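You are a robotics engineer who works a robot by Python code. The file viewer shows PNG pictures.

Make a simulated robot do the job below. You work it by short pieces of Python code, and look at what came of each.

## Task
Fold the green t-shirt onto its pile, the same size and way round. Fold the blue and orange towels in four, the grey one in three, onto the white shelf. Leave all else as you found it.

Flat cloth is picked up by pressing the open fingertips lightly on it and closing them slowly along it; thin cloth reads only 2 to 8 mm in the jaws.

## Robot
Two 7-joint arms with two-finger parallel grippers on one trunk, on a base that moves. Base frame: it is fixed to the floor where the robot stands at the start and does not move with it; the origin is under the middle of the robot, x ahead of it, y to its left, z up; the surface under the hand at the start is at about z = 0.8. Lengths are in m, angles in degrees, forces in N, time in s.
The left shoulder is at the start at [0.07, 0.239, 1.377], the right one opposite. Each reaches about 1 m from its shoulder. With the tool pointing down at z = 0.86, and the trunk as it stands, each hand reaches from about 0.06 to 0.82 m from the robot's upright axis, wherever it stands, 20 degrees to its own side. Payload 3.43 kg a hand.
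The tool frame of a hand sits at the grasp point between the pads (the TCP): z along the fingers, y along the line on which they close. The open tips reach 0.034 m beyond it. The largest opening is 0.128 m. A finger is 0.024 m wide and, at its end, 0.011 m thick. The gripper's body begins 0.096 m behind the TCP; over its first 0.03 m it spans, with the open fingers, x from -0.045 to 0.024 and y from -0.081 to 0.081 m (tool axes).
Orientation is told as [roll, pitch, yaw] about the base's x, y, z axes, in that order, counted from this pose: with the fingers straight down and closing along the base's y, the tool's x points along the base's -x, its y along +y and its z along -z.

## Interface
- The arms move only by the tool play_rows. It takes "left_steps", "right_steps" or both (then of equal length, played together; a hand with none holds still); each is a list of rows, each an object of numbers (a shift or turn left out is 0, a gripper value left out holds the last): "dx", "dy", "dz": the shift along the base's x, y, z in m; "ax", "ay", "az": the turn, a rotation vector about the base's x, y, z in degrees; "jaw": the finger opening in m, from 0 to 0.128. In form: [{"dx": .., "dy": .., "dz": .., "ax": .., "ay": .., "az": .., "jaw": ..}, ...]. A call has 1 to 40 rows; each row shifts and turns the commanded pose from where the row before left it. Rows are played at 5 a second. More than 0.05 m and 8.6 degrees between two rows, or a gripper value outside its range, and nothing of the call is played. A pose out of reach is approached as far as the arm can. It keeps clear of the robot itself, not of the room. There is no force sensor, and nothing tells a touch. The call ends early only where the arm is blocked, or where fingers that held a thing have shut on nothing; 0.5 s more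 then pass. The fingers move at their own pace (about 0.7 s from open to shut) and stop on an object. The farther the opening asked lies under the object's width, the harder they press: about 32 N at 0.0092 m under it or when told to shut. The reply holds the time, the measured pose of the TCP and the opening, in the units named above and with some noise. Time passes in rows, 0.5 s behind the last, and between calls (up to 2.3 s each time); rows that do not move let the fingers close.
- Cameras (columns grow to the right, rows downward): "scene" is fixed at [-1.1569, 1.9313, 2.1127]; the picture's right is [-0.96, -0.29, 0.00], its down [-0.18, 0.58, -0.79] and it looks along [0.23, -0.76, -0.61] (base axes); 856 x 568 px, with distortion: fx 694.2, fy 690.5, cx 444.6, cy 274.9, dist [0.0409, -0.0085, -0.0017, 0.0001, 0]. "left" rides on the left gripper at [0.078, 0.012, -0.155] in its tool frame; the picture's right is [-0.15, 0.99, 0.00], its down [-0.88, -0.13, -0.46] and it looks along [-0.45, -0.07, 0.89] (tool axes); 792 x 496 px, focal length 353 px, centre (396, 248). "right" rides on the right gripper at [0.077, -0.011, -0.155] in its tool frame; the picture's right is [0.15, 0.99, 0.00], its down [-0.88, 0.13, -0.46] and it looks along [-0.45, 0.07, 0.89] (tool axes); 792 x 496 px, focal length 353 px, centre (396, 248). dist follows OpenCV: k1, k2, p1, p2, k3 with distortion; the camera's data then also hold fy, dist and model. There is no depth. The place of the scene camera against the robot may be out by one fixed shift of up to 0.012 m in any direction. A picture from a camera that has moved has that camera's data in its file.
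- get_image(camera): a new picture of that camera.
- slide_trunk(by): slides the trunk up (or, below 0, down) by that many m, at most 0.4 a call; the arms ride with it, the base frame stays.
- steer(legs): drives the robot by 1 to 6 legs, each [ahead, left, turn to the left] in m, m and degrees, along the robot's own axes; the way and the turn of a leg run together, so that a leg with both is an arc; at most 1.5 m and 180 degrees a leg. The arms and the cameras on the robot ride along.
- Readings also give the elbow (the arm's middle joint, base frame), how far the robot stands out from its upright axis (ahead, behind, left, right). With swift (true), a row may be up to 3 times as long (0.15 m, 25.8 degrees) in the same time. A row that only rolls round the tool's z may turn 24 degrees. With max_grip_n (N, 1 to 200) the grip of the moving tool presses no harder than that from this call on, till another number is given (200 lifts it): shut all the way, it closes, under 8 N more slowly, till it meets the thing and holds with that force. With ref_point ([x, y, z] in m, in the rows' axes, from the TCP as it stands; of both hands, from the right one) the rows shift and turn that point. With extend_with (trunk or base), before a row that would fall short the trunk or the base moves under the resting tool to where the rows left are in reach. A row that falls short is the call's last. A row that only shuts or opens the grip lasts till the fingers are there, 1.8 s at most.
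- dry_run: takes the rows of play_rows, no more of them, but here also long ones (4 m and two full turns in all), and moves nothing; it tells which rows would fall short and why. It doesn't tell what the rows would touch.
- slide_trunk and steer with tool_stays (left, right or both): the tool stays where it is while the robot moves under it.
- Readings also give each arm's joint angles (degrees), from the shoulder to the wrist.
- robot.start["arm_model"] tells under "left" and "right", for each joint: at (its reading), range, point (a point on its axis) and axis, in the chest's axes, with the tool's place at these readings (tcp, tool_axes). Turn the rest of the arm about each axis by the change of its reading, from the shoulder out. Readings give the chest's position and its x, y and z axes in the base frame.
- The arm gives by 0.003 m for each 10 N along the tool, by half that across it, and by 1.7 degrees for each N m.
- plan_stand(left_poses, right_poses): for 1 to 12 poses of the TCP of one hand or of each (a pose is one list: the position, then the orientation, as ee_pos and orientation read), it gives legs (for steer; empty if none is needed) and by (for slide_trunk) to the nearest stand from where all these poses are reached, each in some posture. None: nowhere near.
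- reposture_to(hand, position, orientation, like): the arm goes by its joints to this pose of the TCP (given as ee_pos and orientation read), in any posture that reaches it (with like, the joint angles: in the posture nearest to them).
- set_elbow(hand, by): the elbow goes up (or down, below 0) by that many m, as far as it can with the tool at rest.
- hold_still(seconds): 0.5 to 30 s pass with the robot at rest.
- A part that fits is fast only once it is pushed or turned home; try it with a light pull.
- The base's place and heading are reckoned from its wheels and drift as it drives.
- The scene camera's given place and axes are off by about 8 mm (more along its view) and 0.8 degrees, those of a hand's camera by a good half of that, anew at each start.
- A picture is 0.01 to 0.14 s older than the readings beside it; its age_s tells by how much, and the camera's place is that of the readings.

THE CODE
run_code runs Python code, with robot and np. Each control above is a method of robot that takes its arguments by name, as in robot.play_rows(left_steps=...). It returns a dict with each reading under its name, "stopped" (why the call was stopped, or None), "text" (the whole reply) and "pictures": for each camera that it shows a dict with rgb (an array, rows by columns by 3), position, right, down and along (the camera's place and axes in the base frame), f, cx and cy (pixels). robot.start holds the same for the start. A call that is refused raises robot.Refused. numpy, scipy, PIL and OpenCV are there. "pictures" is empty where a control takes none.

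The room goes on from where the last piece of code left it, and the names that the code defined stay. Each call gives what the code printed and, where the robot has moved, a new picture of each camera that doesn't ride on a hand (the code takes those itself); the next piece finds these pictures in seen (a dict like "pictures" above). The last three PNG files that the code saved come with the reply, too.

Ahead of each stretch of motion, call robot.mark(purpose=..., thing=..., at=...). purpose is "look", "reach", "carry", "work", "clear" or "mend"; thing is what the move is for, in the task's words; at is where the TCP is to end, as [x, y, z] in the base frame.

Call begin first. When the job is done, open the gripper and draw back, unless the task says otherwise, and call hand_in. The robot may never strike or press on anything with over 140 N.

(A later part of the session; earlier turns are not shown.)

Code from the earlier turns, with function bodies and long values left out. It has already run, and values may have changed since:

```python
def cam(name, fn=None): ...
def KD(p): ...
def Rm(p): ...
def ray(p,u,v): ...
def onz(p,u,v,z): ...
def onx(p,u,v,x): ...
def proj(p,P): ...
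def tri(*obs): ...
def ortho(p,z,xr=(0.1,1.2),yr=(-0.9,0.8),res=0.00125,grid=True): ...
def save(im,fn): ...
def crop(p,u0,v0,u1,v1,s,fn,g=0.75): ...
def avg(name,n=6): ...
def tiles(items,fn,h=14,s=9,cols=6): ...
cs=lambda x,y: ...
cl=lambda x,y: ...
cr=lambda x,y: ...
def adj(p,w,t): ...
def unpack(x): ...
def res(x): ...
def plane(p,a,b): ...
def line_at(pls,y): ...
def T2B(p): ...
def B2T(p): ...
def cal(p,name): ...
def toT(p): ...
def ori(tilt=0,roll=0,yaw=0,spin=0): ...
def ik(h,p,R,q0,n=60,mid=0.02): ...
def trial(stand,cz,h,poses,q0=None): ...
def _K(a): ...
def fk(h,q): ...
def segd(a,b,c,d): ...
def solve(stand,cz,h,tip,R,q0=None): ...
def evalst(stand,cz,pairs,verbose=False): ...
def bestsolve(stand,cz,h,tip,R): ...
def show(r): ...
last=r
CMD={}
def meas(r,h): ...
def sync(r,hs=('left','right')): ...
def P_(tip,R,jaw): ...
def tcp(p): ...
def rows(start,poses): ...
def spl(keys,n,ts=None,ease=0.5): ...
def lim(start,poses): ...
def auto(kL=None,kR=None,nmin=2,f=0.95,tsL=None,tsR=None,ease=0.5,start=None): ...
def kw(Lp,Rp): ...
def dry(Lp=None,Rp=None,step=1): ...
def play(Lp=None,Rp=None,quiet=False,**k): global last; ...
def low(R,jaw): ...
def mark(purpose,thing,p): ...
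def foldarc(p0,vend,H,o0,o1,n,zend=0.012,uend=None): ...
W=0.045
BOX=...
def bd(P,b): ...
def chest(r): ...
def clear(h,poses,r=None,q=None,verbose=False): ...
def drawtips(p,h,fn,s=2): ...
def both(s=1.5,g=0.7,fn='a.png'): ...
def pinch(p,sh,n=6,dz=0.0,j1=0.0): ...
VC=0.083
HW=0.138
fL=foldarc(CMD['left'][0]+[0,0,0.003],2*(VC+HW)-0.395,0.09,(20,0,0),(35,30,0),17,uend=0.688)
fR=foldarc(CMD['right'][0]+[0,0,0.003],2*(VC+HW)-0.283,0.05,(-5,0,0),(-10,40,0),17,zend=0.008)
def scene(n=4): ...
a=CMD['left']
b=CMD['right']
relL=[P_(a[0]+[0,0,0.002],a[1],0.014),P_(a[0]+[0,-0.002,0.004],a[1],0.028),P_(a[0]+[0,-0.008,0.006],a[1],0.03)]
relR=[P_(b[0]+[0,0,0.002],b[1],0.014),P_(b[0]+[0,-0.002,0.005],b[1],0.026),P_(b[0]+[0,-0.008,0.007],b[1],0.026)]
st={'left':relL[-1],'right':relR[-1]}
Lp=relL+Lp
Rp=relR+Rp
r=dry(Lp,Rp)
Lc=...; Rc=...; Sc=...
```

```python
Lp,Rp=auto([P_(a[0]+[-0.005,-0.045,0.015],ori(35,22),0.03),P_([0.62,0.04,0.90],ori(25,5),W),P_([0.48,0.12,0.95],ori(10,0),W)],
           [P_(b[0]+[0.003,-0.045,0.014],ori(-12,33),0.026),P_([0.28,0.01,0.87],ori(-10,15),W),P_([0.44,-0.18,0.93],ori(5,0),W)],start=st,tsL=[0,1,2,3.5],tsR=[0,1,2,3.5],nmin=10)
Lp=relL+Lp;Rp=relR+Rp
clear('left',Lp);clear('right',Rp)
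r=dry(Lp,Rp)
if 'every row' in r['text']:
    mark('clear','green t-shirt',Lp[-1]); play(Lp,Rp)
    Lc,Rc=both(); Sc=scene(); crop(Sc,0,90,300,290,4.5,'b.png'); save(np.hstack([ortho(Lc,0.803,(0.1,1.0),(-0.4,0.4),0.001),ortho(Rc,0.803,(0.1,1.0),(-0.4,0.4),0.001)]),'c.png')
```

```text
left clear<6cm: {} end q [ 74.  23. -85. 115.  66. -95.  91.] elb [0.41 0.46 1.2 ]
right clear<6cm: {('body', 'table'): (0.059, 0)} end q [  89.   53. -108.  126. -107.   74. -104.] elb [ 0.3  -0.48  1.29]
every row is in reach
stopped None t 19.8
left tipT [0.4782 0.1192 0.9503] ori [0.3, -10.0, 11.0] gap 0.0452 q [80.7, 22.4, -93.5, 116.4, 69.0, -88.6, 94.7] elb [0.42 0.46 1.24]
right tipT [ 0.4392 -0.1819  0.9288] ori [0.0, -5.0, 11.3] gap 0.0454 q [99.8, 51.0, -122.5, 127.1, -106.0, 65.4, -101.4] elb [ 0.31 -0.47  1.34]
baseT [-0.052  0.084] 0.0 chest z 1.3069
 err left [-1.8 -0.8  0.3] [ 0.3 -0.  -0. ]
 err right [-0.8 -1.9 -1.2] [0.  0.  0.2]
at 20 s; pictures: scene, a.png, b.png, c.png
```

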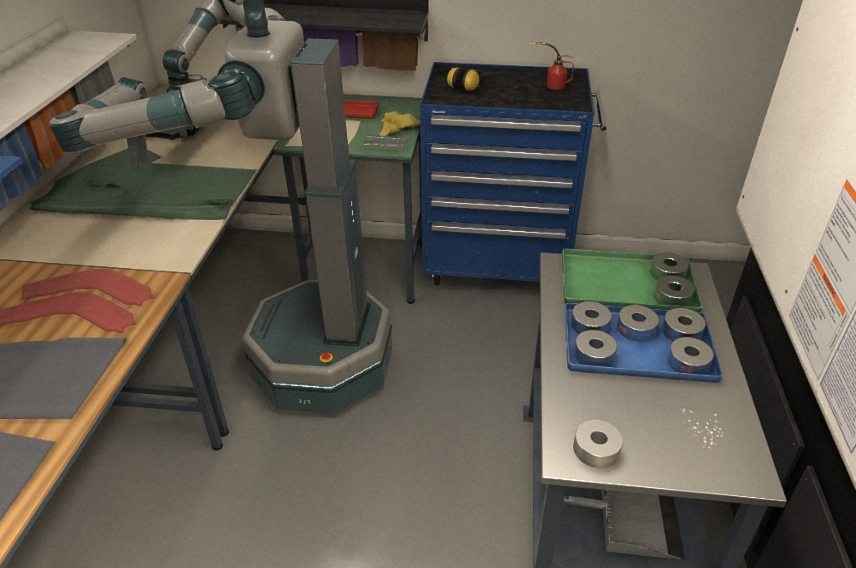

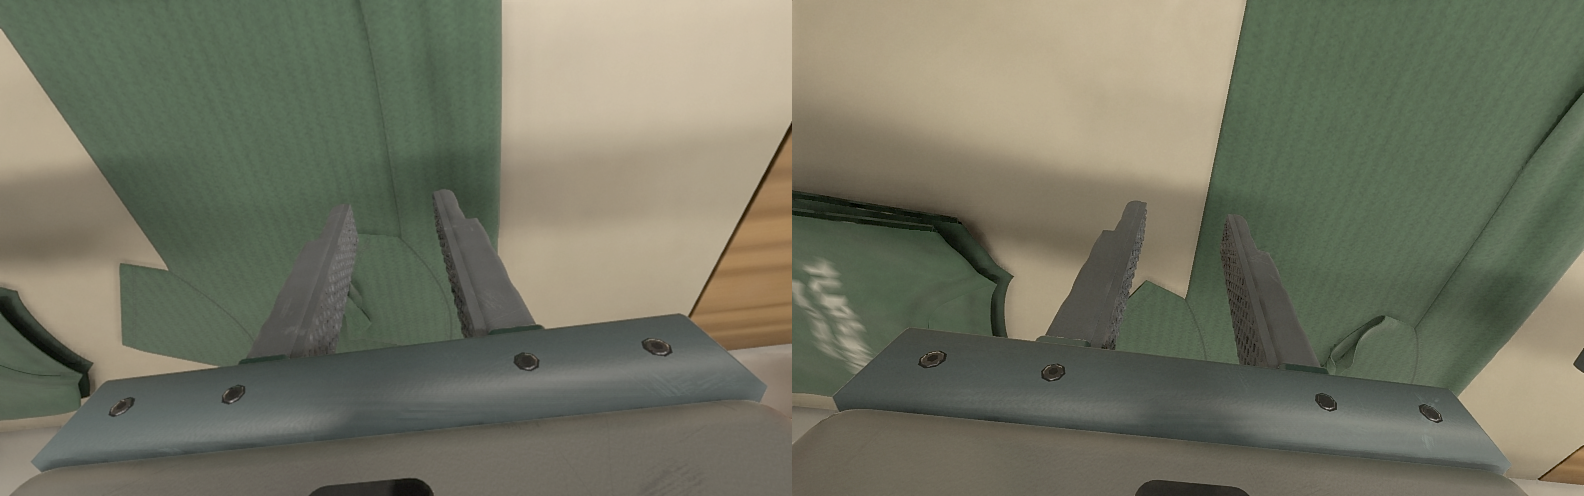

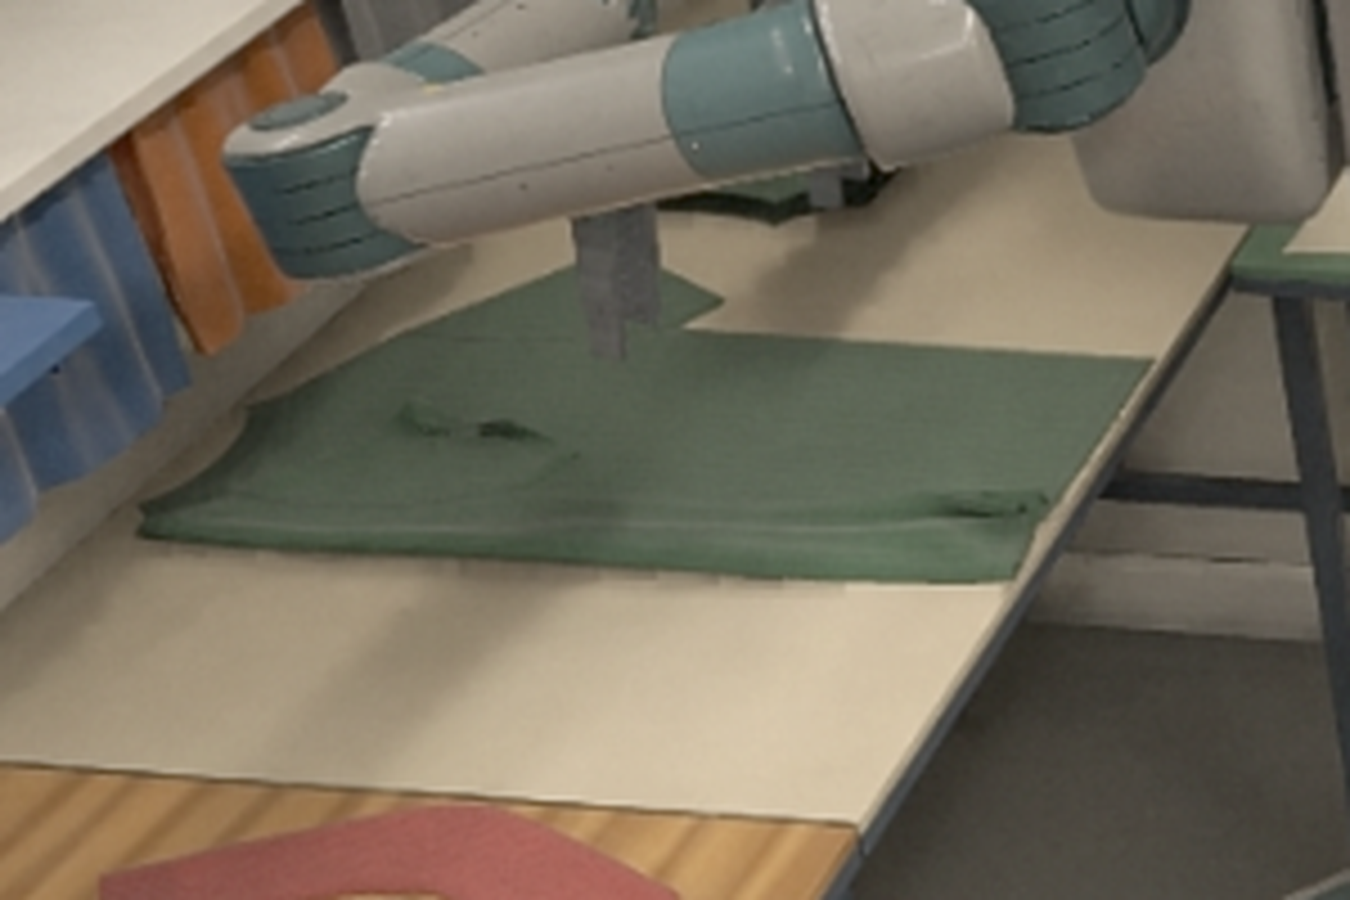

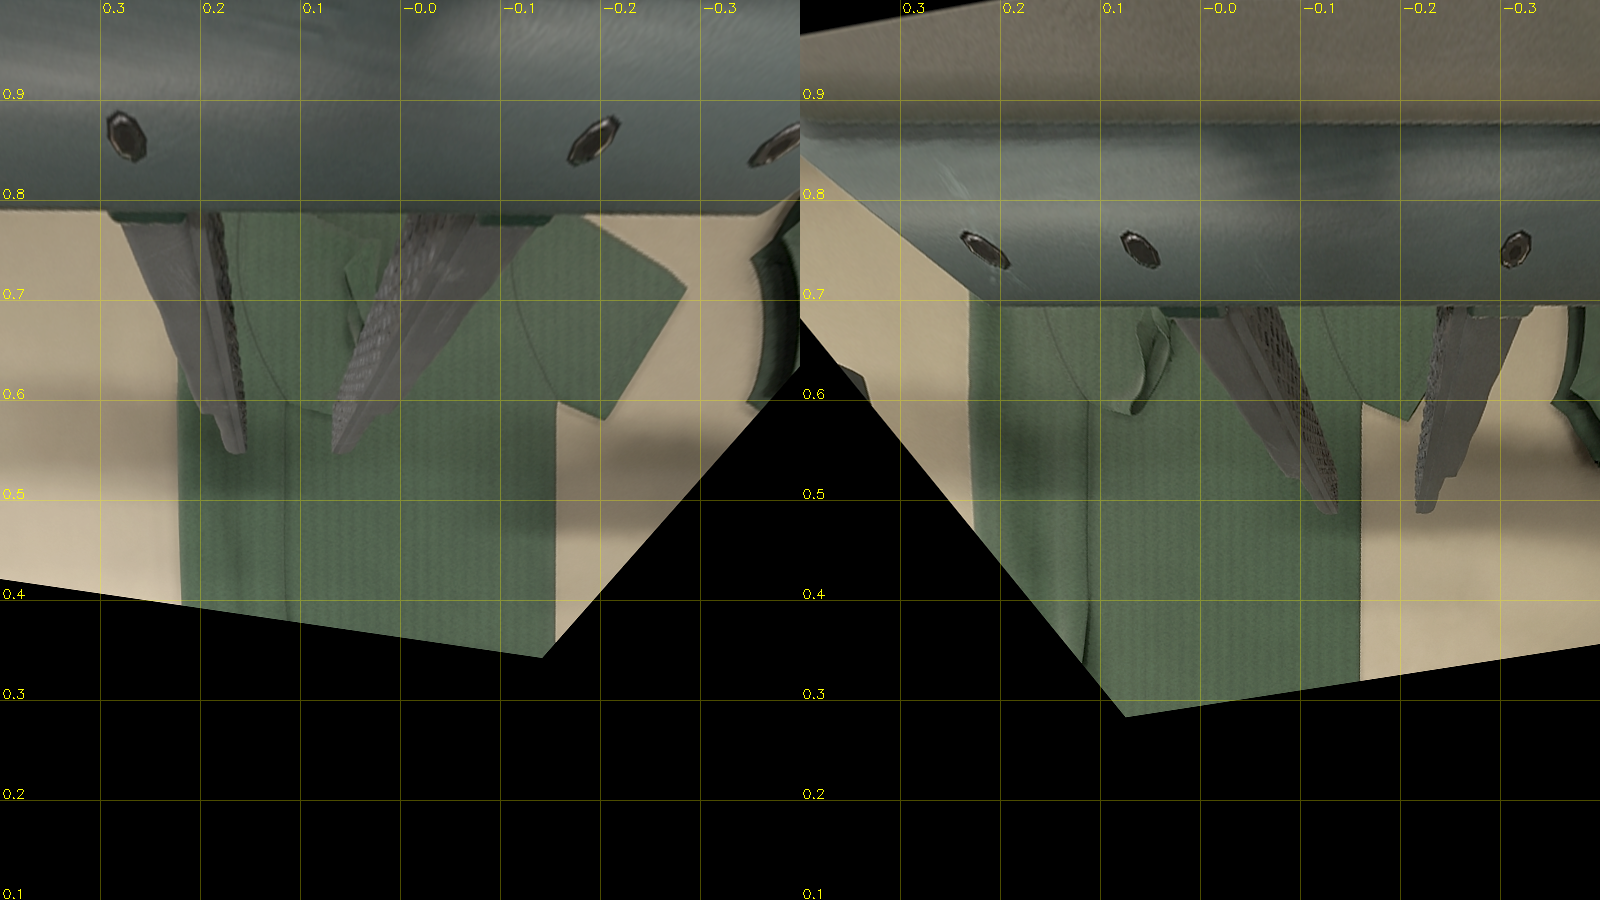

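```python
zp=0.7995
dR=P_([0.688,-0.221-W/2,zp+low(ori(20),W)],ori(20),W); dL=P_([0.21,-0.109-W/2,zp+low(ori(-5),W)],ori(-5),W)
up=lambda p,dz,du=0,dv=0:P_(p[0]+[du,dv,dz],p[1],p[2])
Lp,Rp=auto([P_([0.30,0.02,0.90],ori(0),W),up(dL,0.025),dL],[P_([0.60,-0.23,0.88],ori(17),W),up(dR,0.025,-0.006),dR],tsL=[0,3,6,7.6],tsR=[0,3,6,7.6],nmin=12,ease=0.6)
def pinch(p,sh,n=6,dz=0.0,j1=0.0,lag=0.5):
    out=[];w=p[2]
    for i in range(1,n+2):
        s=min(1,i/n); sj=np.clip((i-lag)/n,0,1); j=w*(1-sj)+j1*sj
        if j<0.008: j=j1
        out.append(P_(p[0]+np.array(sh)*s+[0,0,dz],p[1],j))
    return out
pL=pinch(dL,[0,0.02,0]);pR=pinch(dR,[0,0.02,0])
fR=foldarc(pR[-1][0]+[0,0,0.003],0.111,0.09,(20,0,0),(35,-30,0),17,uend=0.684,zend=0.017); fL=foldarc(pL[-1][0]+[0,0,0.003],-0.007,0.05,(-5,0,0),(-10,-40,0),17,zend=0.008)
clear('left',Lp+fL);clear('right',Rp+fR)
r=dry(Lp+pL[-1:]+fL,Rp+pR[-1:]+fR)
if 'every row' in r['text']:
    mark('reach','green t-shirt',dR); play(Lp,Rp)
    Lc,Rc=both()
```

```text
left clear<6cm: {('body', 'table'): (0.057, 33)} end q [ 44.  29. -95. 127.  47. -52.  94.] elb [0.29 0.5  1.03]
right clear<6cm: {('fore', 'white'): (0.03, 22), ('hand', 'white'): (0.04, 22)} end q [  76.  -11. -120.   59. -132.   81. -101.] elb [ 0.42 -0.05  1.19]
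every row is in reach
stopped None t 23.5
left tipT [ 0.2076 -0.1323  0.8033] ori [0.2, 5.2, 11.2] gap 0.0452 q [59.2, -15.4, -104.5, 98.6, 64.4, -87.2, 117.9] elb [0.36 0.18 1.09]
right tipT [ 0.6872 -0.2443  0.8061] ori [0.1, -19.9, 11.3] gap 0.0454 q [84.3, 39.0, -121.4, 80.3, -108.9, 41.4, -124.4] elb [ 0.37 -0.4   1.26]
baseT [-0.052  0.084] -0.1 chest z 1.3074
 err left [-2.4 -0.8  2.8] [0.2 0.2 0.1]
 err right [-0.8 -0.8  2.5] [0.1 0.1 0.2]
at 24 s; pictures: scene, a.png
```

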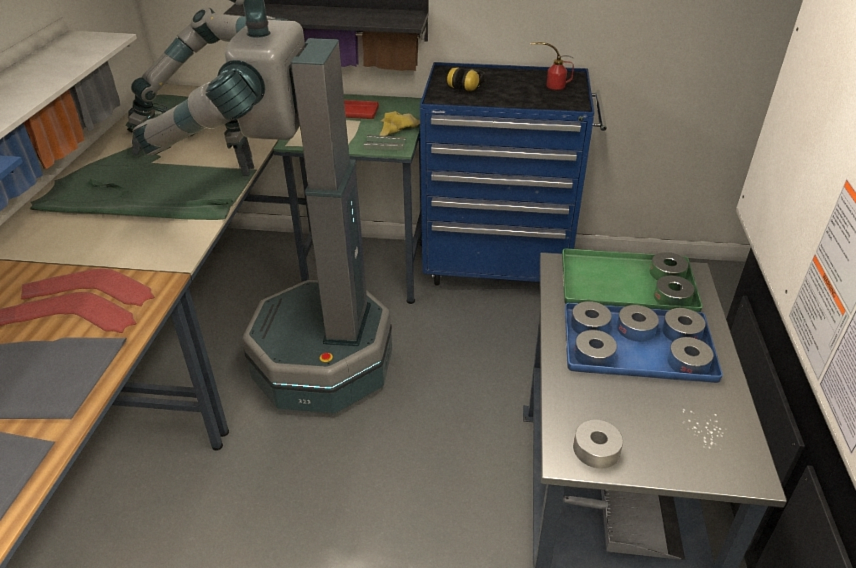

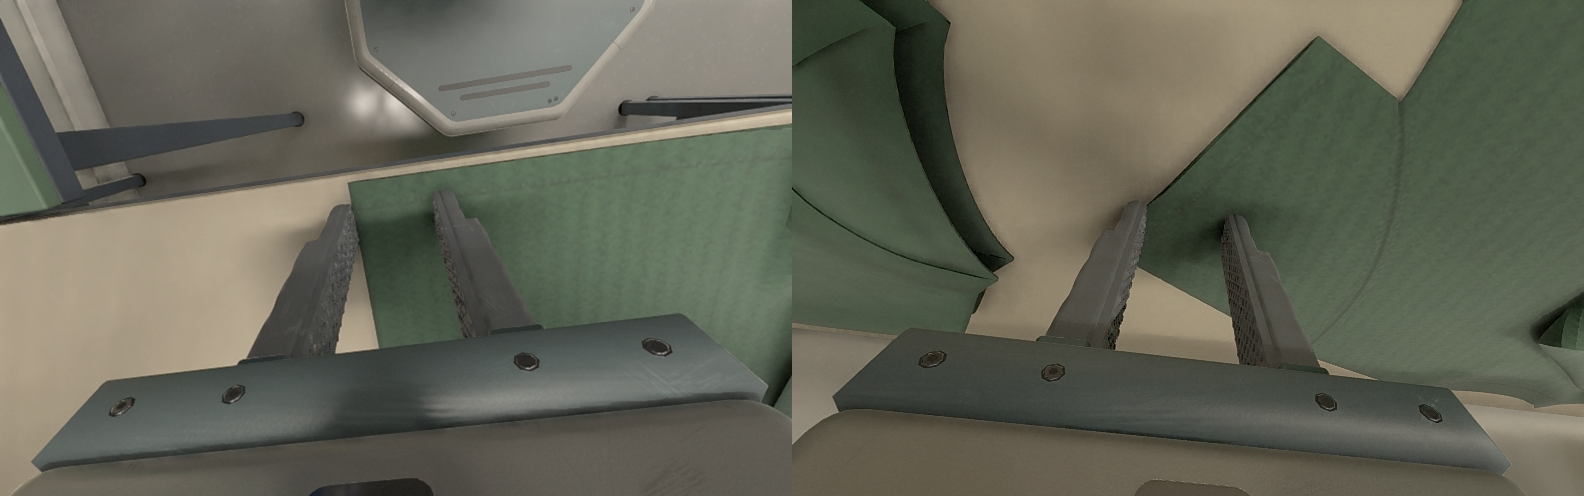

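```python
mark('work','green t-shirt',pR[-1]); play(pL,pR)
Lc,Rc=both(fn='c.png')
if min(last['left_finger_gap'],last['right_finger_gap'])>0.0015:
    mark('work','green t-shirt',fR[-1]); play(fL,fR)
    Lc,Rc=both(); Sc=scene(); crop(Sc,0,90,300,290,4.5,'b.png')
```

```text
stopped None t 25.2
left tipT [ 0.2075 -0.1133  0.8034] ori [-0.3, 5.1, 11.0] gap 0.004 q [59.3, -12.8, -104.7, 102.4, 63.5, -87.3, 118.9] elb [0.37 0.2  1.09]
right tipT [ 0.6885 -0.2252  0.8062] ori [0.1, -20.0, 11.0] gap 0.0036 q [84.1, 37.4, -120.9, 80.6, -110.1, 42.4, -121.7] elb [ 0.37 -0.39  1.25]
baseT [-0.052  0.084] -0.1 chest z 1.3072
 err left [-2.5 -1.8  2.9] [-0.3  0.1 -0.1]
 err right [ 0.5 -1.7  2.5] [ 0.1 -0.  -0.1]
stopped None t 30.0
left tipT [ 0.2088 -0.0075  0.8171] ori [-40.5, 7.6, 4.8] gap 0.004 q [50.1, 27.6, -102.6, 128.1, 43.1, -48.5, 101.3] elb [0.32 0.49 1.05]
right tipT [0.6831 0.1093 0.8283] ori [-35.2, -29.8, 30.7] gap 0.0036 q [78.2, -11.0, -123.9, 62.2, -128.0, 79.6, -97.7] elb [ 0.42 -0.05  1.2 ]
baseT [-0.052  0.084] 0.0 chest z 1.3071
 err left [-1.2 -0.5  0.4] [-0.1 -0.   0.2]
 err right [-0.9 -1.7 -0.2] [-0.  -0.   0.3]
at 30 s; pictures: scene, c.png, a.png, b.png
```

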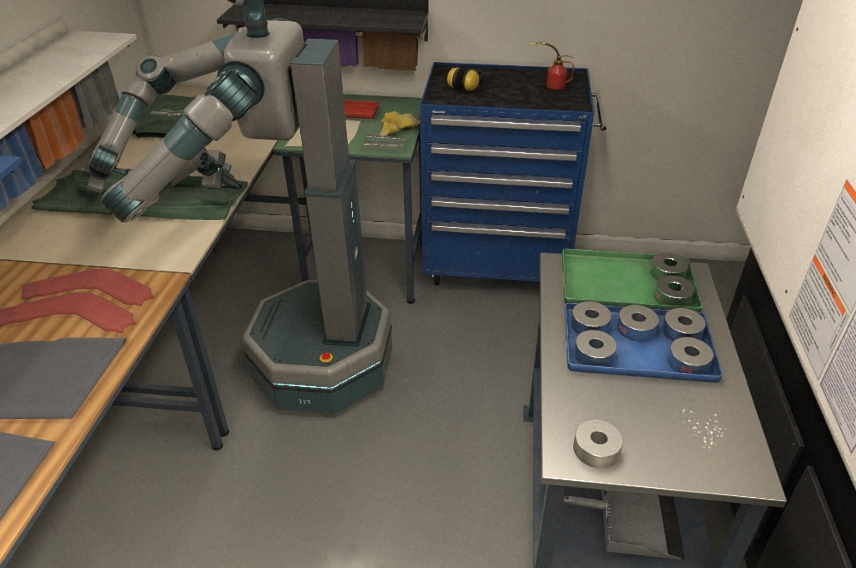

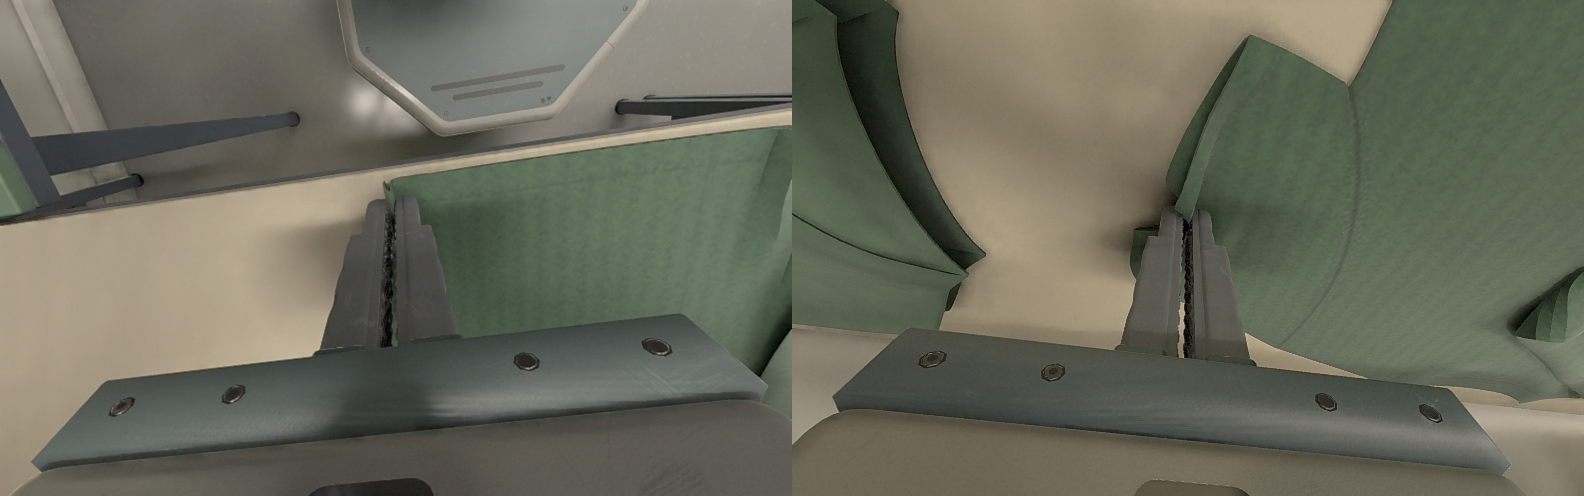

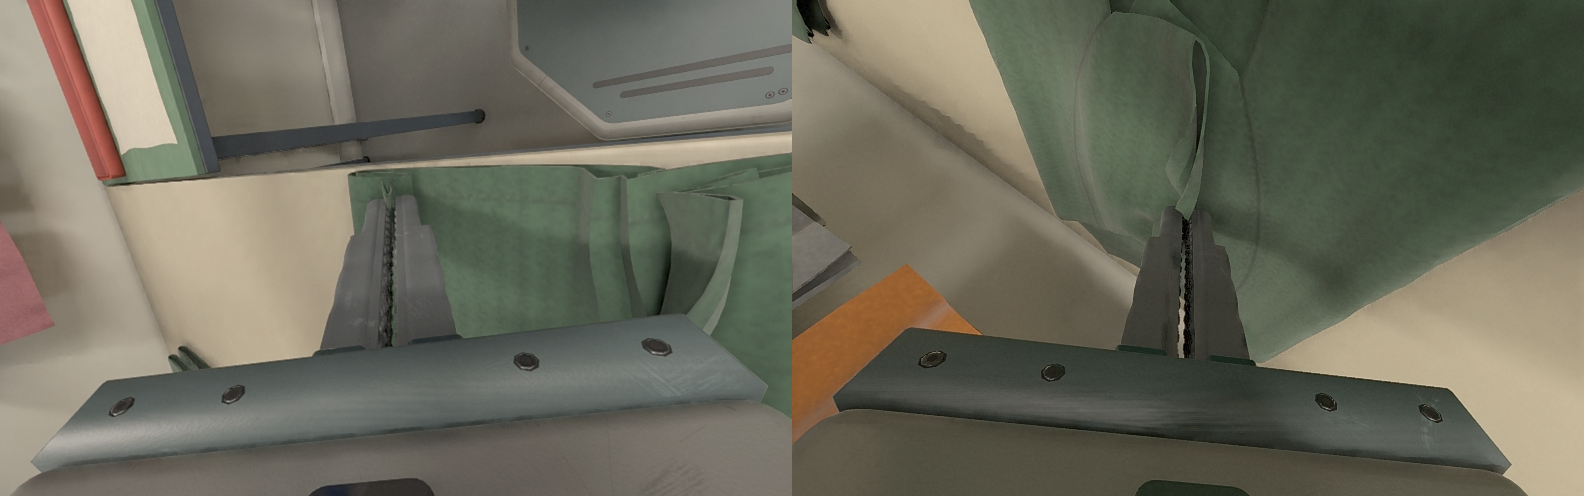

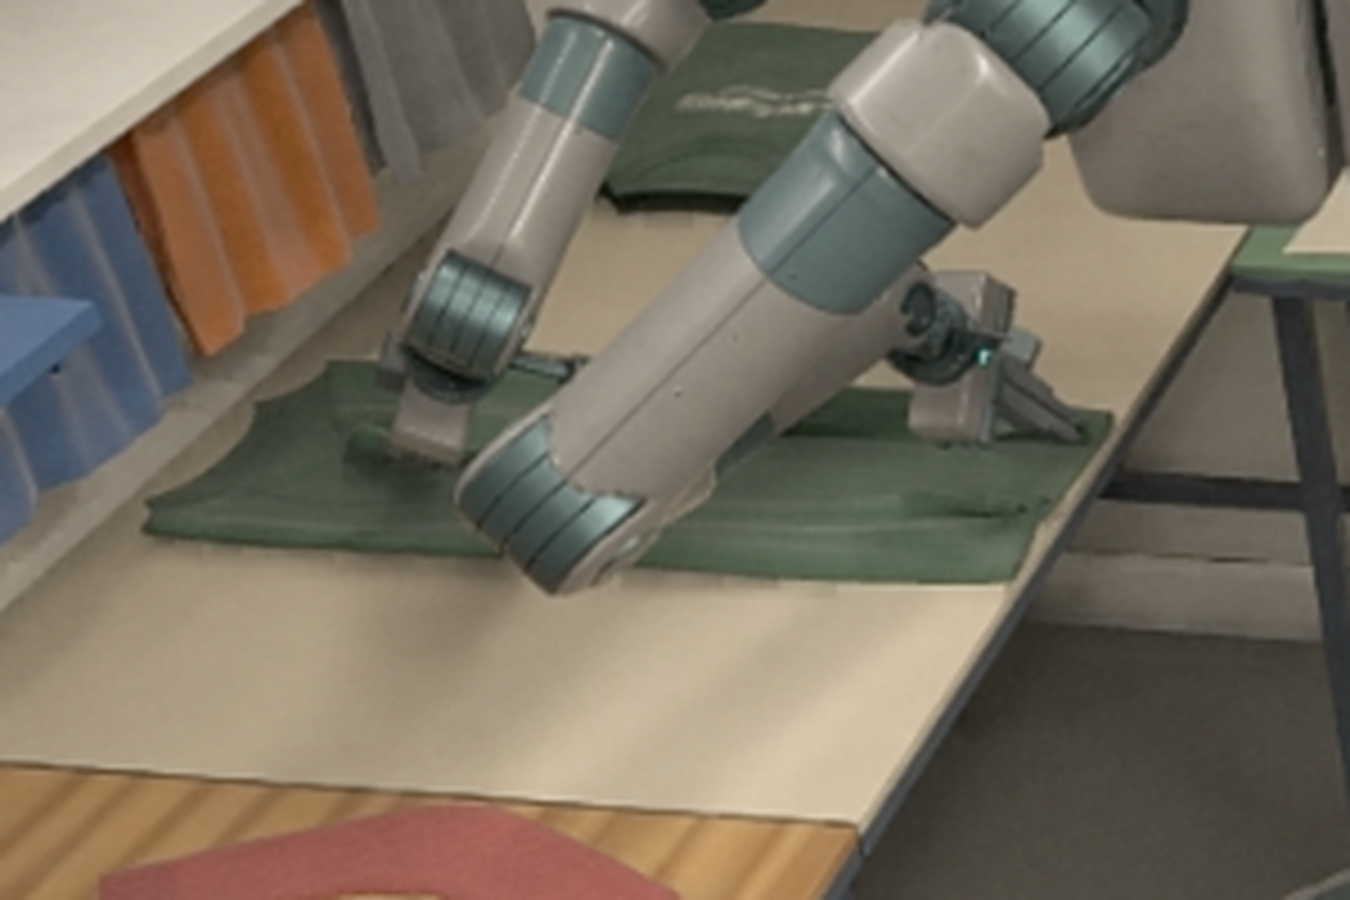

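```python
for z in (0.806,0.815):
    print('R cam right fold',[onz(Rc,u-792,v,z).round(3) for u,v in [(970,0),(1010,100),(1058,218)]])
    print('L cam right fold',[onz(Lc,*uv,z).round(3) for uv in [(349,176),(354,225)]])
    print('scene right',[onz(Sc,x/4.5,y/4.5+90,z).round(3) for x,y in [(330,362),(480,366),(850,390),(1112,410)]])
print('R cam left fold',[onz(Rc,u-792,v,0.806).round(3) for u,v in [(1262,362),(1400,292),(1583,190)]])
print('scene left',[onz(Sc,x/4.5,y/4.5+90,0.802).round(3) for x,y in [(145,533),(400,553),(700,572),(1012,580)]])
print('tri shoulder R',tri((Rc,1058-792,218),(Sc,330/4.5,362/4.5+90)),'hem R',tri((Lc,349,175),(Sc,1112/4.5,411/4.5+90)))
```

```text
R cam right fold [array([ 0.642, -0.072,  0.806]), array([ 0.713, -0.07 ,  0.806]), array([ 0.877, -0.063,  0.806])]
L cam right fold [array([ 0.187, -0.051,  0.806]), array([ 0.22 , -0.055,  0.806])]
scene right [array([ 0.846, -0.048,  0.806]), array([ 0.723, -0.057,  0.806]), array([ 0.409, -0.057,  0.806]), array([ 0.186, -0.052,  0.806])]
R cam right fold [array([ 0.632, -0.055,  0.815]), array([ 0.698, -0.054,  0.815]), array([ 0.85 , -0.047,  0.815])]
L cam right fold [array([ 0.186, -0.04 ,  0.815]), array([ 0.217, -0.044,  0.815])]
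scene right [array([ 0.835, -0.033,  0.815]), array([ 0.713, -0.042,  0.815]), array([ 0.401, -0.042,  0.815]), array([ 0.179, -0.037,  0.815])]
R cam left fold [array([0.868, 0.216, 0.806]), array([0.658, 0.22 , 0.806]), array([0.576, 0.219, 0.806])]
scene left [array([0.85 , 0.216, 0.802]), array([0.648, 0.22 , 0.802]), array([0.415, 0.218, 0.802]), array([0.18 , 0.2  , 0.802])]
tri shoulder R (array([ 0.8377, -0.0381,  0.816 ]), [0.0037, 0.0037]) hem R (array([ 0.1861, -0.0522,  0.8048]), [0.0003, 0.0003])
at 30 s; pictures: none, as the robot has not moved
```

```python
a=CMD['right'];b=CMD['left']
relR=[P_(a[0]+[0,0,0.002],a[1],0.014),P_(a[0]+[0,0.002,0.004],a[1],0.028),P_(a[0]+[0,0.008,0.005],a[1],0.03)]
relL=[P_(b[0]+[0,0,0.002],b[1],0.014),P_(b[0]+[0,0.002,0.005],b[1],0.026),P_(b[0]+[0,0.008,0.007],b[1],0.026)]
st={'left':relL[-1],'right':relR[-1]}
W=0.042
hL=P_([0.222,0.182,0.85],ori(0,0,-90),W); hR=P_([0.222,-0.03,0.85],ori(0,0,90),W)
ts=[0,1.2,2.6,4.5,7]
Lp,Rp=auto([P_(b[0]+[0.003,0.04,0.014],ori(-12,-33),0.026),P_([0.235,0.10,0.865],ori(-10,-15,-15),W),P_([0.235,0.17,0.875],ori(-3,-3,-50),W),hL],
           [P_(a[0]+[-0.005,0.045,0.012],ori(35,-22),0.03),P_([0.61,0.10,0.89],ori(25,-3,10),W),P_([0.43,-0.03,0.92],ori(8,0,45),W),hR],start=st,tsL=ts,tsR=ts,nmin=10)
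Lp=relL+Lp;Rp=relR+Rp; print(len(Lp))
clear('left',Lp);clear('right',Rp)
r=dry(Lp,Rp)
if 'every row' in r['text']:
    mark('clear','green t-shirt',Rp[5]); k=12
    play(Lp[:k],Rp[:k],quiet=True)
    Lm,Rm_=both(fn='c.png')
    mark('reach','green t-shirt',hR); play(Lp[k:],Rp[k:])
    Lc,Rc=both(); Sc=scene(); crop(Sc,0,90,300,290,4.5,'b.png')
```

```text
28
left clear<6cm: {('body', 'table'): (0.059, 0)} end q [  74.   23. -118.  142.   53.  -83.   37.] elb [0.4  0.46 1.18]
right clear<6cm: {} end q [  80.   22. -127.  142. -129.   76. -138.] elb [ 0.42 -0.29  1.22]
right hand would fall short: row 26, 27 (row 26: joint 4 at its end (1 is at the shoulder); short by 0.009 m and 2.0 degrees; the last pose is in reach with the trunk moved by 0.05 m; with extend_with the robot looks for a place from which the rows are in reach)
at 30 s; pictures: scene
```

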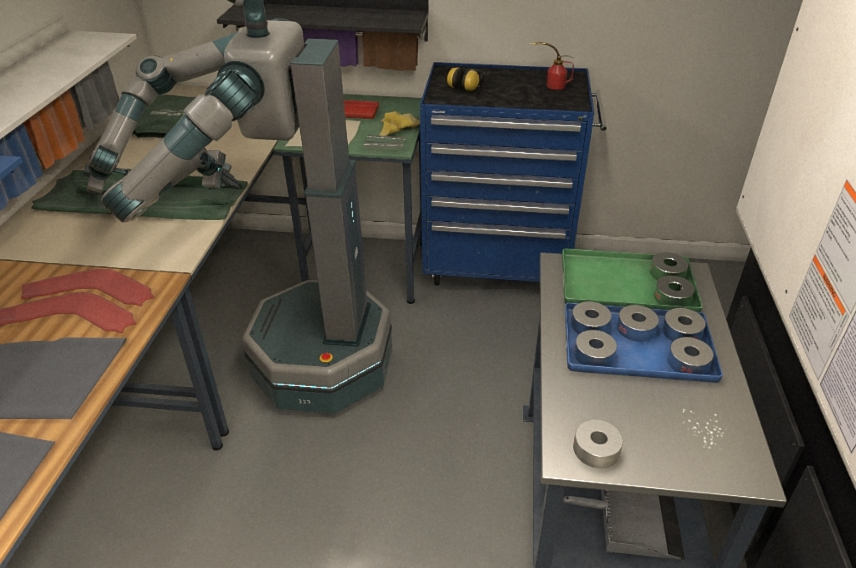

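```python
Lp=relL+[P_(b[0]+[0.002,0.025,0.010],ori(-11,-37),0.026),P_(b[0]+[0.003,0.045,0.016],ori(-12,-32),0.028),P_(b[0]+[0.01,0.06,0.025],ori(-11,-26),0.034)]
Rp=relR+[P_(a[0]+[-0.002,0.027,0.007],ori(35,-26),0.03),P_(a[0]+[-0.005,0.048,0.012],ori(35,-20),0.03),P_(a[0]+[-0.015,0.055,0.025],ori(33,-14),0.036)]
r=dry(Lp,Rp)
if 'every row' in r['text']:
    mark('clear','green t-shirt',up(Rp[-1],0.09)); play(Lp,Rp,quiet=True)
    last=robot.slide_trunk(by=0.09); show(last); sync(last)
    Lc,Rc=both(); Sc=scene(); crop(Sc,0,90,300,290,4.5,'b.png'); save(np.hstack([ortho(Lc,0.805,(0.1,1.0),(-0.2,0.4),0.001),ortho(Rc,0.805,(0.1,1.0),(-0.2,0.4),0.001)]),'c.png')
```

```text
every row is in reach
stopped None t 33.7
left tipT [0.2194 0.0531 0.9313] ori [-26.4, 10.2, 6.4] gap 0.034 q [59.9, 27.6, -103.7, 133.8, 54.1, -62.0, 106.6] elb [0.35 0.49 1.19]
right tipT [0.6681 0.1646 0.9423] ori [-16.7, -31.7, 19.9] gap 0.0356 q [80.9, -7.4, -116.2, 70.2, -126.9, 74.4, -90.6] elb [ 0.43 -0.07  1.32]
baseT [-0.052  0.084] 0.0 chest z 1.3967
at 34 s; pictures: scene, a.png, b.png, c.png
```

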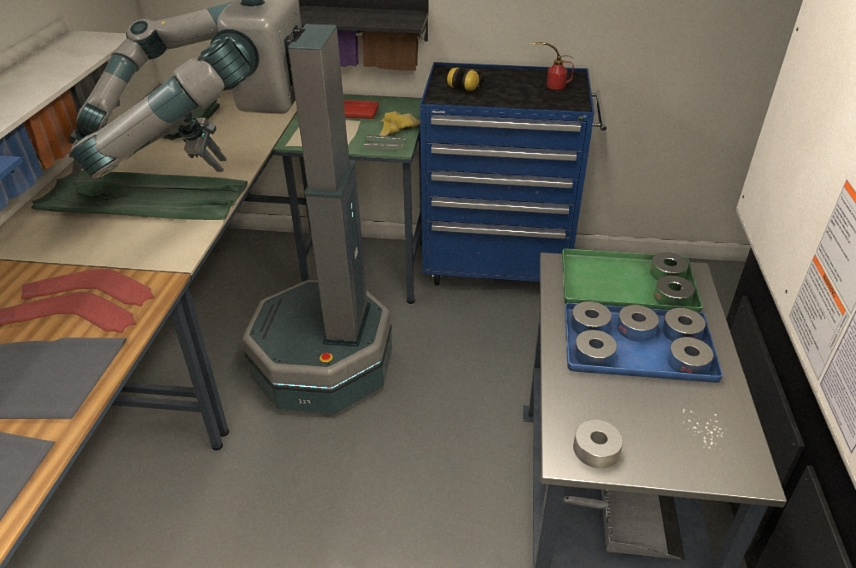

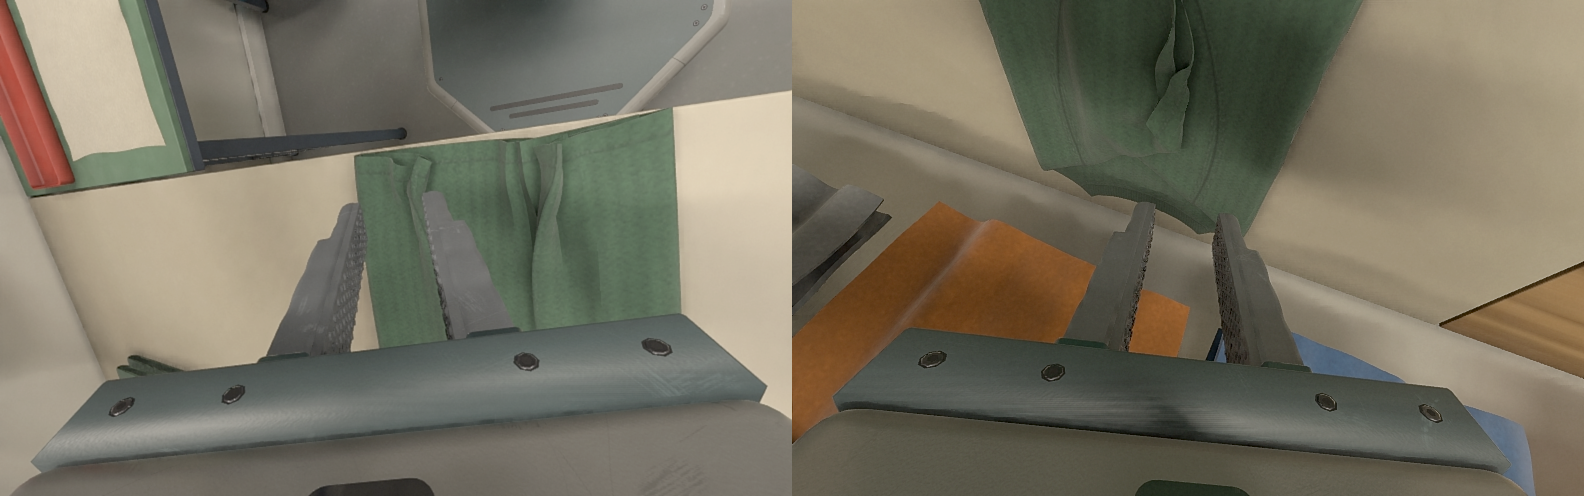

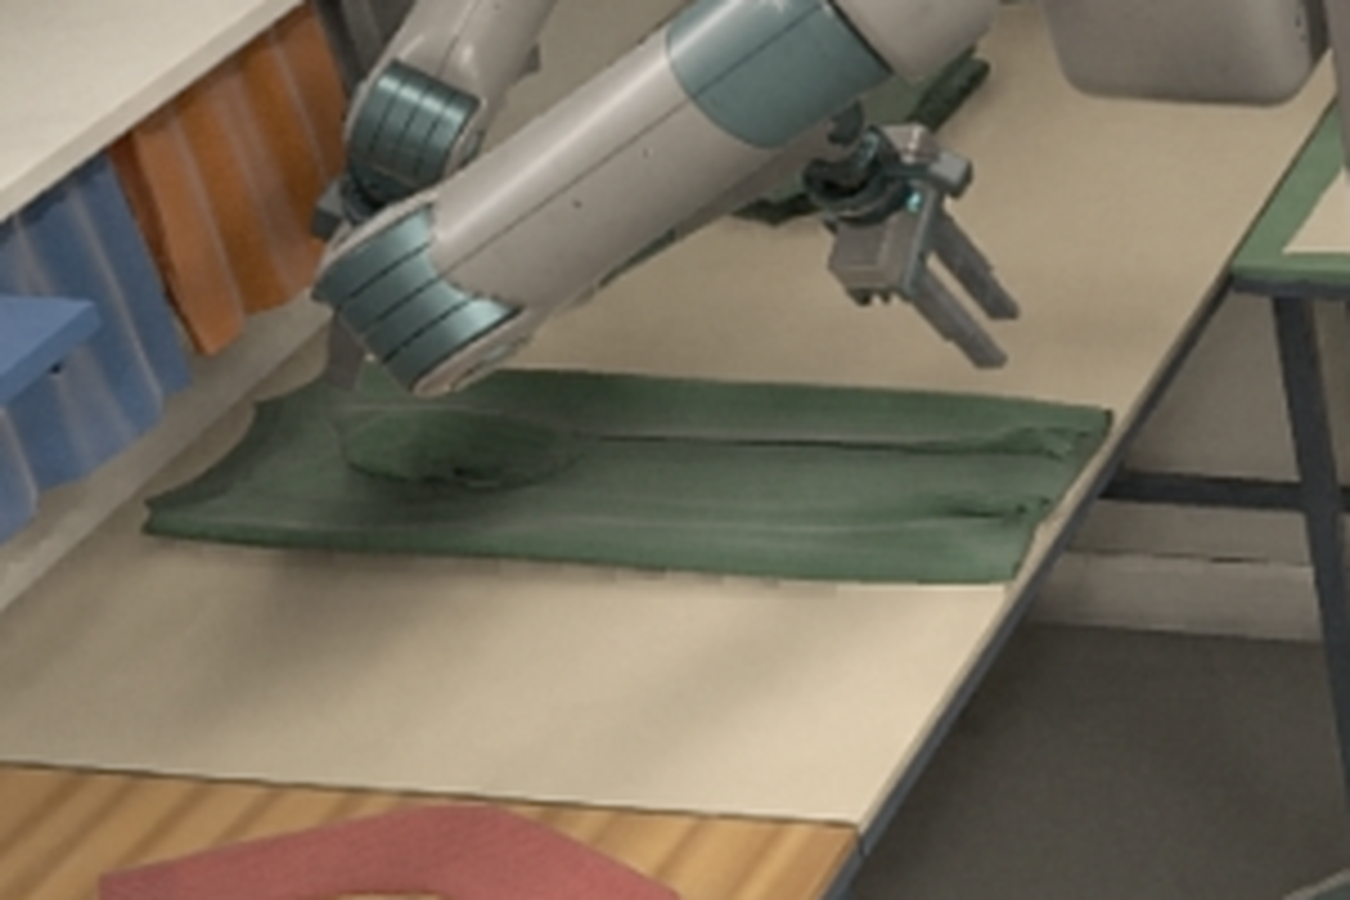

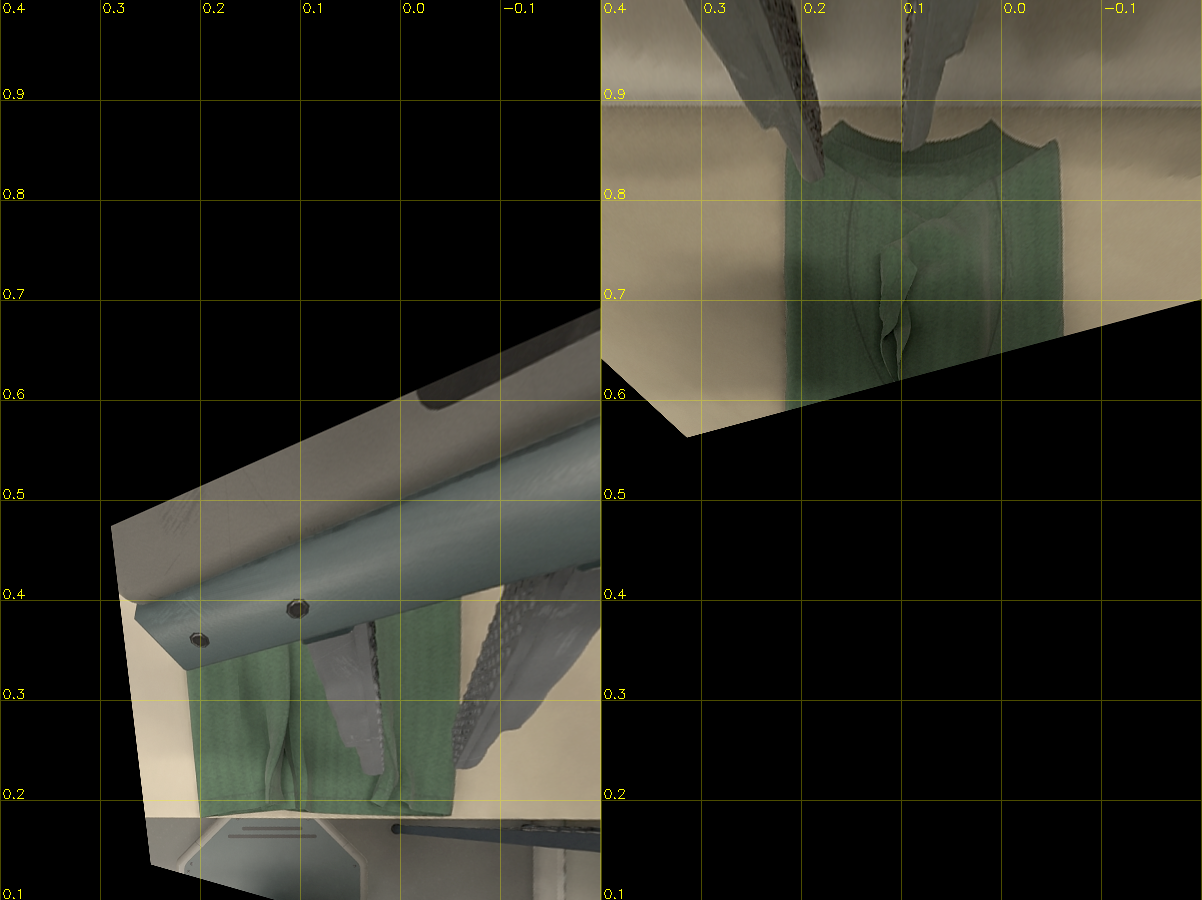

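```python
W=0.038
dL=P_([0.218,0.181,0.8015],ori(0,0,-90),W); dR=P_([0.218,-0.031,0.8015],ori(0,0,90),W)
ts=[0,2.5,5.5,7,8]
Lp,Rp=auto([P_([0.235,0.16,0.92],ori(-7,-10,-20),W),P_([0.228,0.185,0.88],ori(-2,-1,-70),W),up(dL,0.025),dL],
           [P_([0.52,0.06,0.94],ori(15,-3,20),W),P_([0.30,-0.035,0.89],ori(2,0,72),W),up(dR,0.025),dR],tsL=ts,tsR=ts,nmin=10)
def oriS(tilt,spin,roll=0,yaw=0): return ori(tilt,roll,yaw,spin)
st={'left':P_(dL[0],dL[1],0),'right':P_(dR[0],dR[1],0)}
def pair(u,z,tilt,vl=0.181,vr=-0.031,j=0): return P_([u,vl,z],oriS(tilt,-90),j),P_([u,vr,z],oriS(tilt,90),j)
ks=[pair(0.205,0.90,-8),pair(0.19,1.02,-20),pair(0.19,1.12,-25)]
uL,uR=auto([k[0] for k in ks],[k[1] for k in ks],start=st)
ks=[pair(0.33,1.09,-12),pair(0.48,0.98,-3),pair(0.57,0.88,-3),pair(0.60,0.83,-8)]
vL,vR=auto([k[0] for k in ks],[k[1] for k in ks],start={'left':uL[-1],'right':uR[-1]})
print(len(Lp),len(uL),len(vL))
clear('left',Lp+uL+vL);clear('right',Rp+uR+vR)
r=dry(Lp+uL+vL,Rp+uR+vR,step=2)
if 'every row' in r['text']:
    mark('reach','green t-shirt',dL); play(Lp,Rp); Lc,Rc=both()
```

```text
26 9 14
left clear<6cm: {('fore', 'white'): (0.016, 46), ('hand', 'white'): (0.026, 46)} end q [ 68.  13. -98.  58.  84. -73. -43.] elb [0.41 0.39 1.23]
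right clear<6cm: {('fore', 'white'): (0.016, 46), ('hand', 'white'): (0.026, 46)} end q [  73.   15. -110.   60.  -86.   66. -170.] elb [ 0.42 -0.23  1.26]
right hand would fall short: row 20, 21, 22, 23, 24, 25 (row 20: joint 6, 7 at its end (1 is at the shoulder); short by 0.025 m and 2.0 degrees; another posture of the arm reaches the last pose; with extend_with the robot looks for a place from which the rows are in reach)
at 34 s; pictures: scene
```

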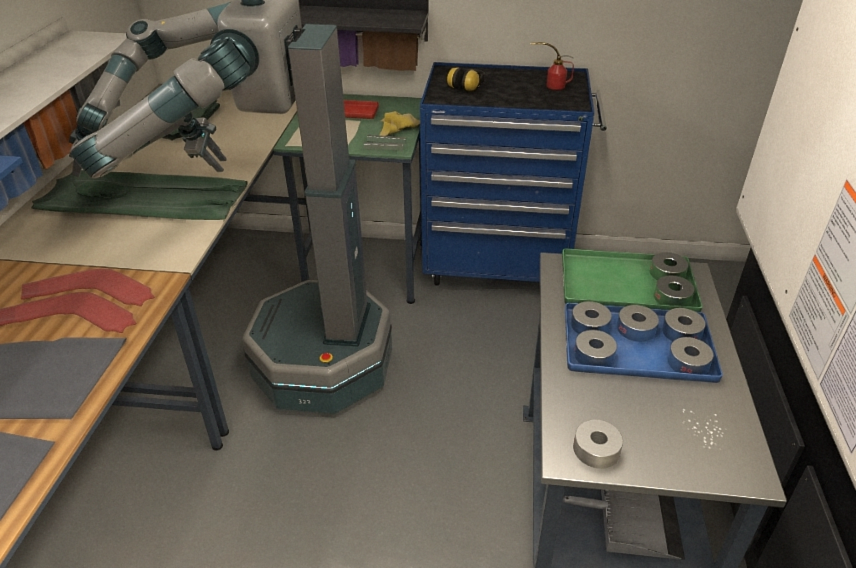

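```python
dR=P_([0.218,-0.031,0.8015],ori(0,0,-90),W)
Lp,Rp=auto([P_([0.235,0.16,0.92],ori(-7,-10,-20),W),P_([0.228,0.185,0.88],ori(-2,-1,-70),W),up(dL,0.025),dL],
           [P_([0.52,0.04,0.94],ori(15,-3,-20),W),P_([0.30,-0.04,0.89],ori(2,0,-72),W),up(dR,0.025),dR],tsL=ts,tsR=ts,nmin=10)
st={'left':P_(dL[0],dL[1],0),'right':P_(dR[0],dR[1],0)}
def pair(u,z,tilt,vl=0.181,vr=-0.031,j=0): return P_([u,vl,z],oriS(tilt,-90),j),P_([u,vr,z],oriS(tilt,-90),j)
ks=[pair(0.205,0.90,-8),pair(0.19,1.02,-20),pair(0.19,1.12,-25)]
uL,uR=auto([k[0] for k in ks],[k[1] for k in ks],start=st)
ks=[pair(0.33,1.09,-12),pair(0.48,0.98,0),pair(0.57,0.88,0),pair(0.60,0.83,-5)]
vL,vR=auto([k[0] for k in ks],[k[1] for k in ks],start={'left':uL[-1],'right':uR[-1]})
print(len(Lp),len(uL),len(vL))
clear('left',Lp+uL+vL);clear('right',Rp+uR+vR)
r=dry(Lp+uL+vL,Rp+uR+vR,step=2)
if 'every row' in r['text']:
    mark('reach','green t-shirt',dL); play(Lp,Rp); Lc,Rc=both()
```

```text
25 9 14
left clear<6cm: {('fore', 'white'): (0.027, 45), ('hand', 'white'): (0.037, 45)} end q [ 68.  15. -99.  63.  81. -71. -40.] elb [0.41 0.4  1.24]
right clear<6cm: {('fore', 'white'): (0.027, 45), ('hand', 'white'): (0.037, 45)} end q [  66.   17.  -94.   64. -102.   73.  -41.] elb [ 0.4  -0.25  1.22]
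every row is in reach
stopped None t 39.2
left tipT [0.217  0.1789 0.8048] ori [-0.1, -0.4, -79.3] gap 0.0372 q [62.3, 22.0, -127.4, 128.0, 38.0, -74.1, 32.3] elb [0.37 0.46 1.19]
right tipT [ 0.2181 -0.0323  0.805 ] ori [0.2, -0.2, -78.8] gap 0.037 q [46.8, 32.1, -108.5, 129.1, -145.0, 85.6, 15.9] elb [ 0.29 -0.36  1.13]
baseT [-0.052  0.084] -0.1 chest z 1.397
 err left [-1.  -2.1  3.3] [-0.4  0.1 -0.4]
 err right [ 0.1 -1.3  3.5] [-0.2 -0.2  0.1]
at 39 s; pictures: scene, a.png
```

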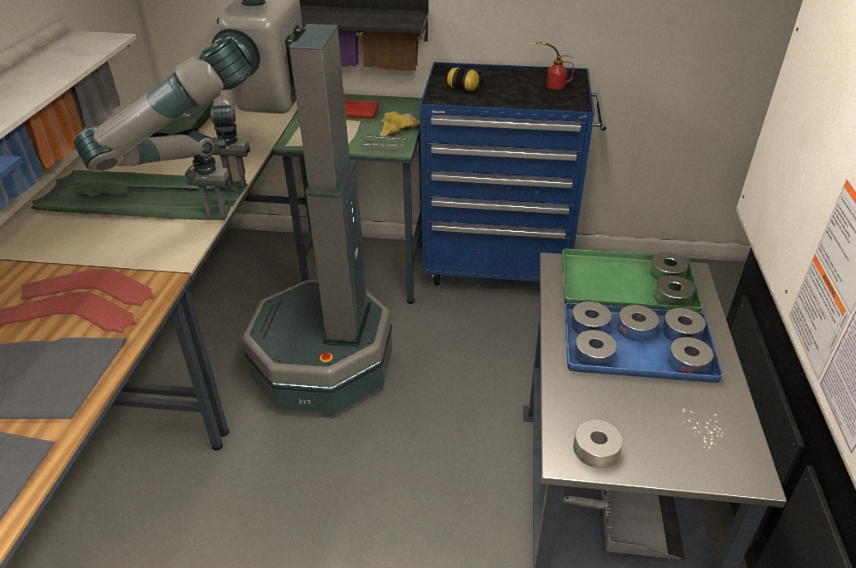

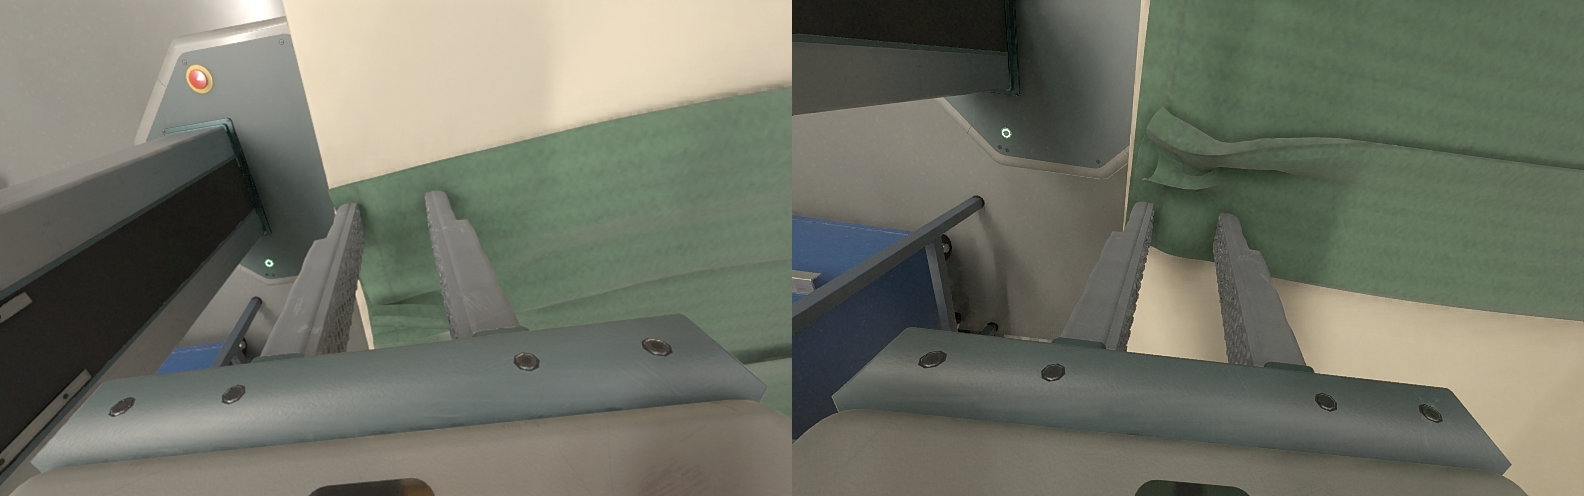

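```python
mark('work','green t-shirt',dL); play(pinch(dL,[0,0,0],n=5,lag=0,dz=0.001),pinch(dR,[0,0,0],n=5,lag=0,dz=0.001))
Lc,Rc=both(fn='c.png')
if min(last['left_finger_gap'],last['right_finger_gap'])>0.003:
    ks=[pair(0.205,0.90,-8),pair(0.19,1.02,-20),pair(0.19,1.12,-25)]
    uL,uR=auto([k[0] for k in ks],[k[1] for k in ks],nmin=12)
    mark('work','green t-shirt',uL[-1]); play(uL,uR)
    Lc,Rc=both(); Sc=scene(); crop(Sc,0,50,300,250,4.5,'b.png')
```

```text
stopped None t 45.7
left tipT [0.2171 0.179  0.8048] ori [-0.1, -0.5, -79.5] gap 0.0022 q [62.3, 22.0, -127.4, 128.0, 38.0, -74.1, 32.2] elb [0.37 0.46 1.19]
right tipT [ 0.2183 -0.0321  0.8055] ori [0.0, 0.0, -78.6] gap 0.0076 q [46.9, 32.2, -108.5, 129.2, -144.8, 85.4, 15.6] elb [ 0.29 -0.36  1.13]
baseT [-0.052  0.084] 0.0 chest z 1.3967
 err left [-0.9 -2.   2.3] [-0.5  0.1 -0.6]
 err right [ 0.3 -1.1  3. ] [0.  0.  0.3]
at 46 s; pictures: scene, c.png
```

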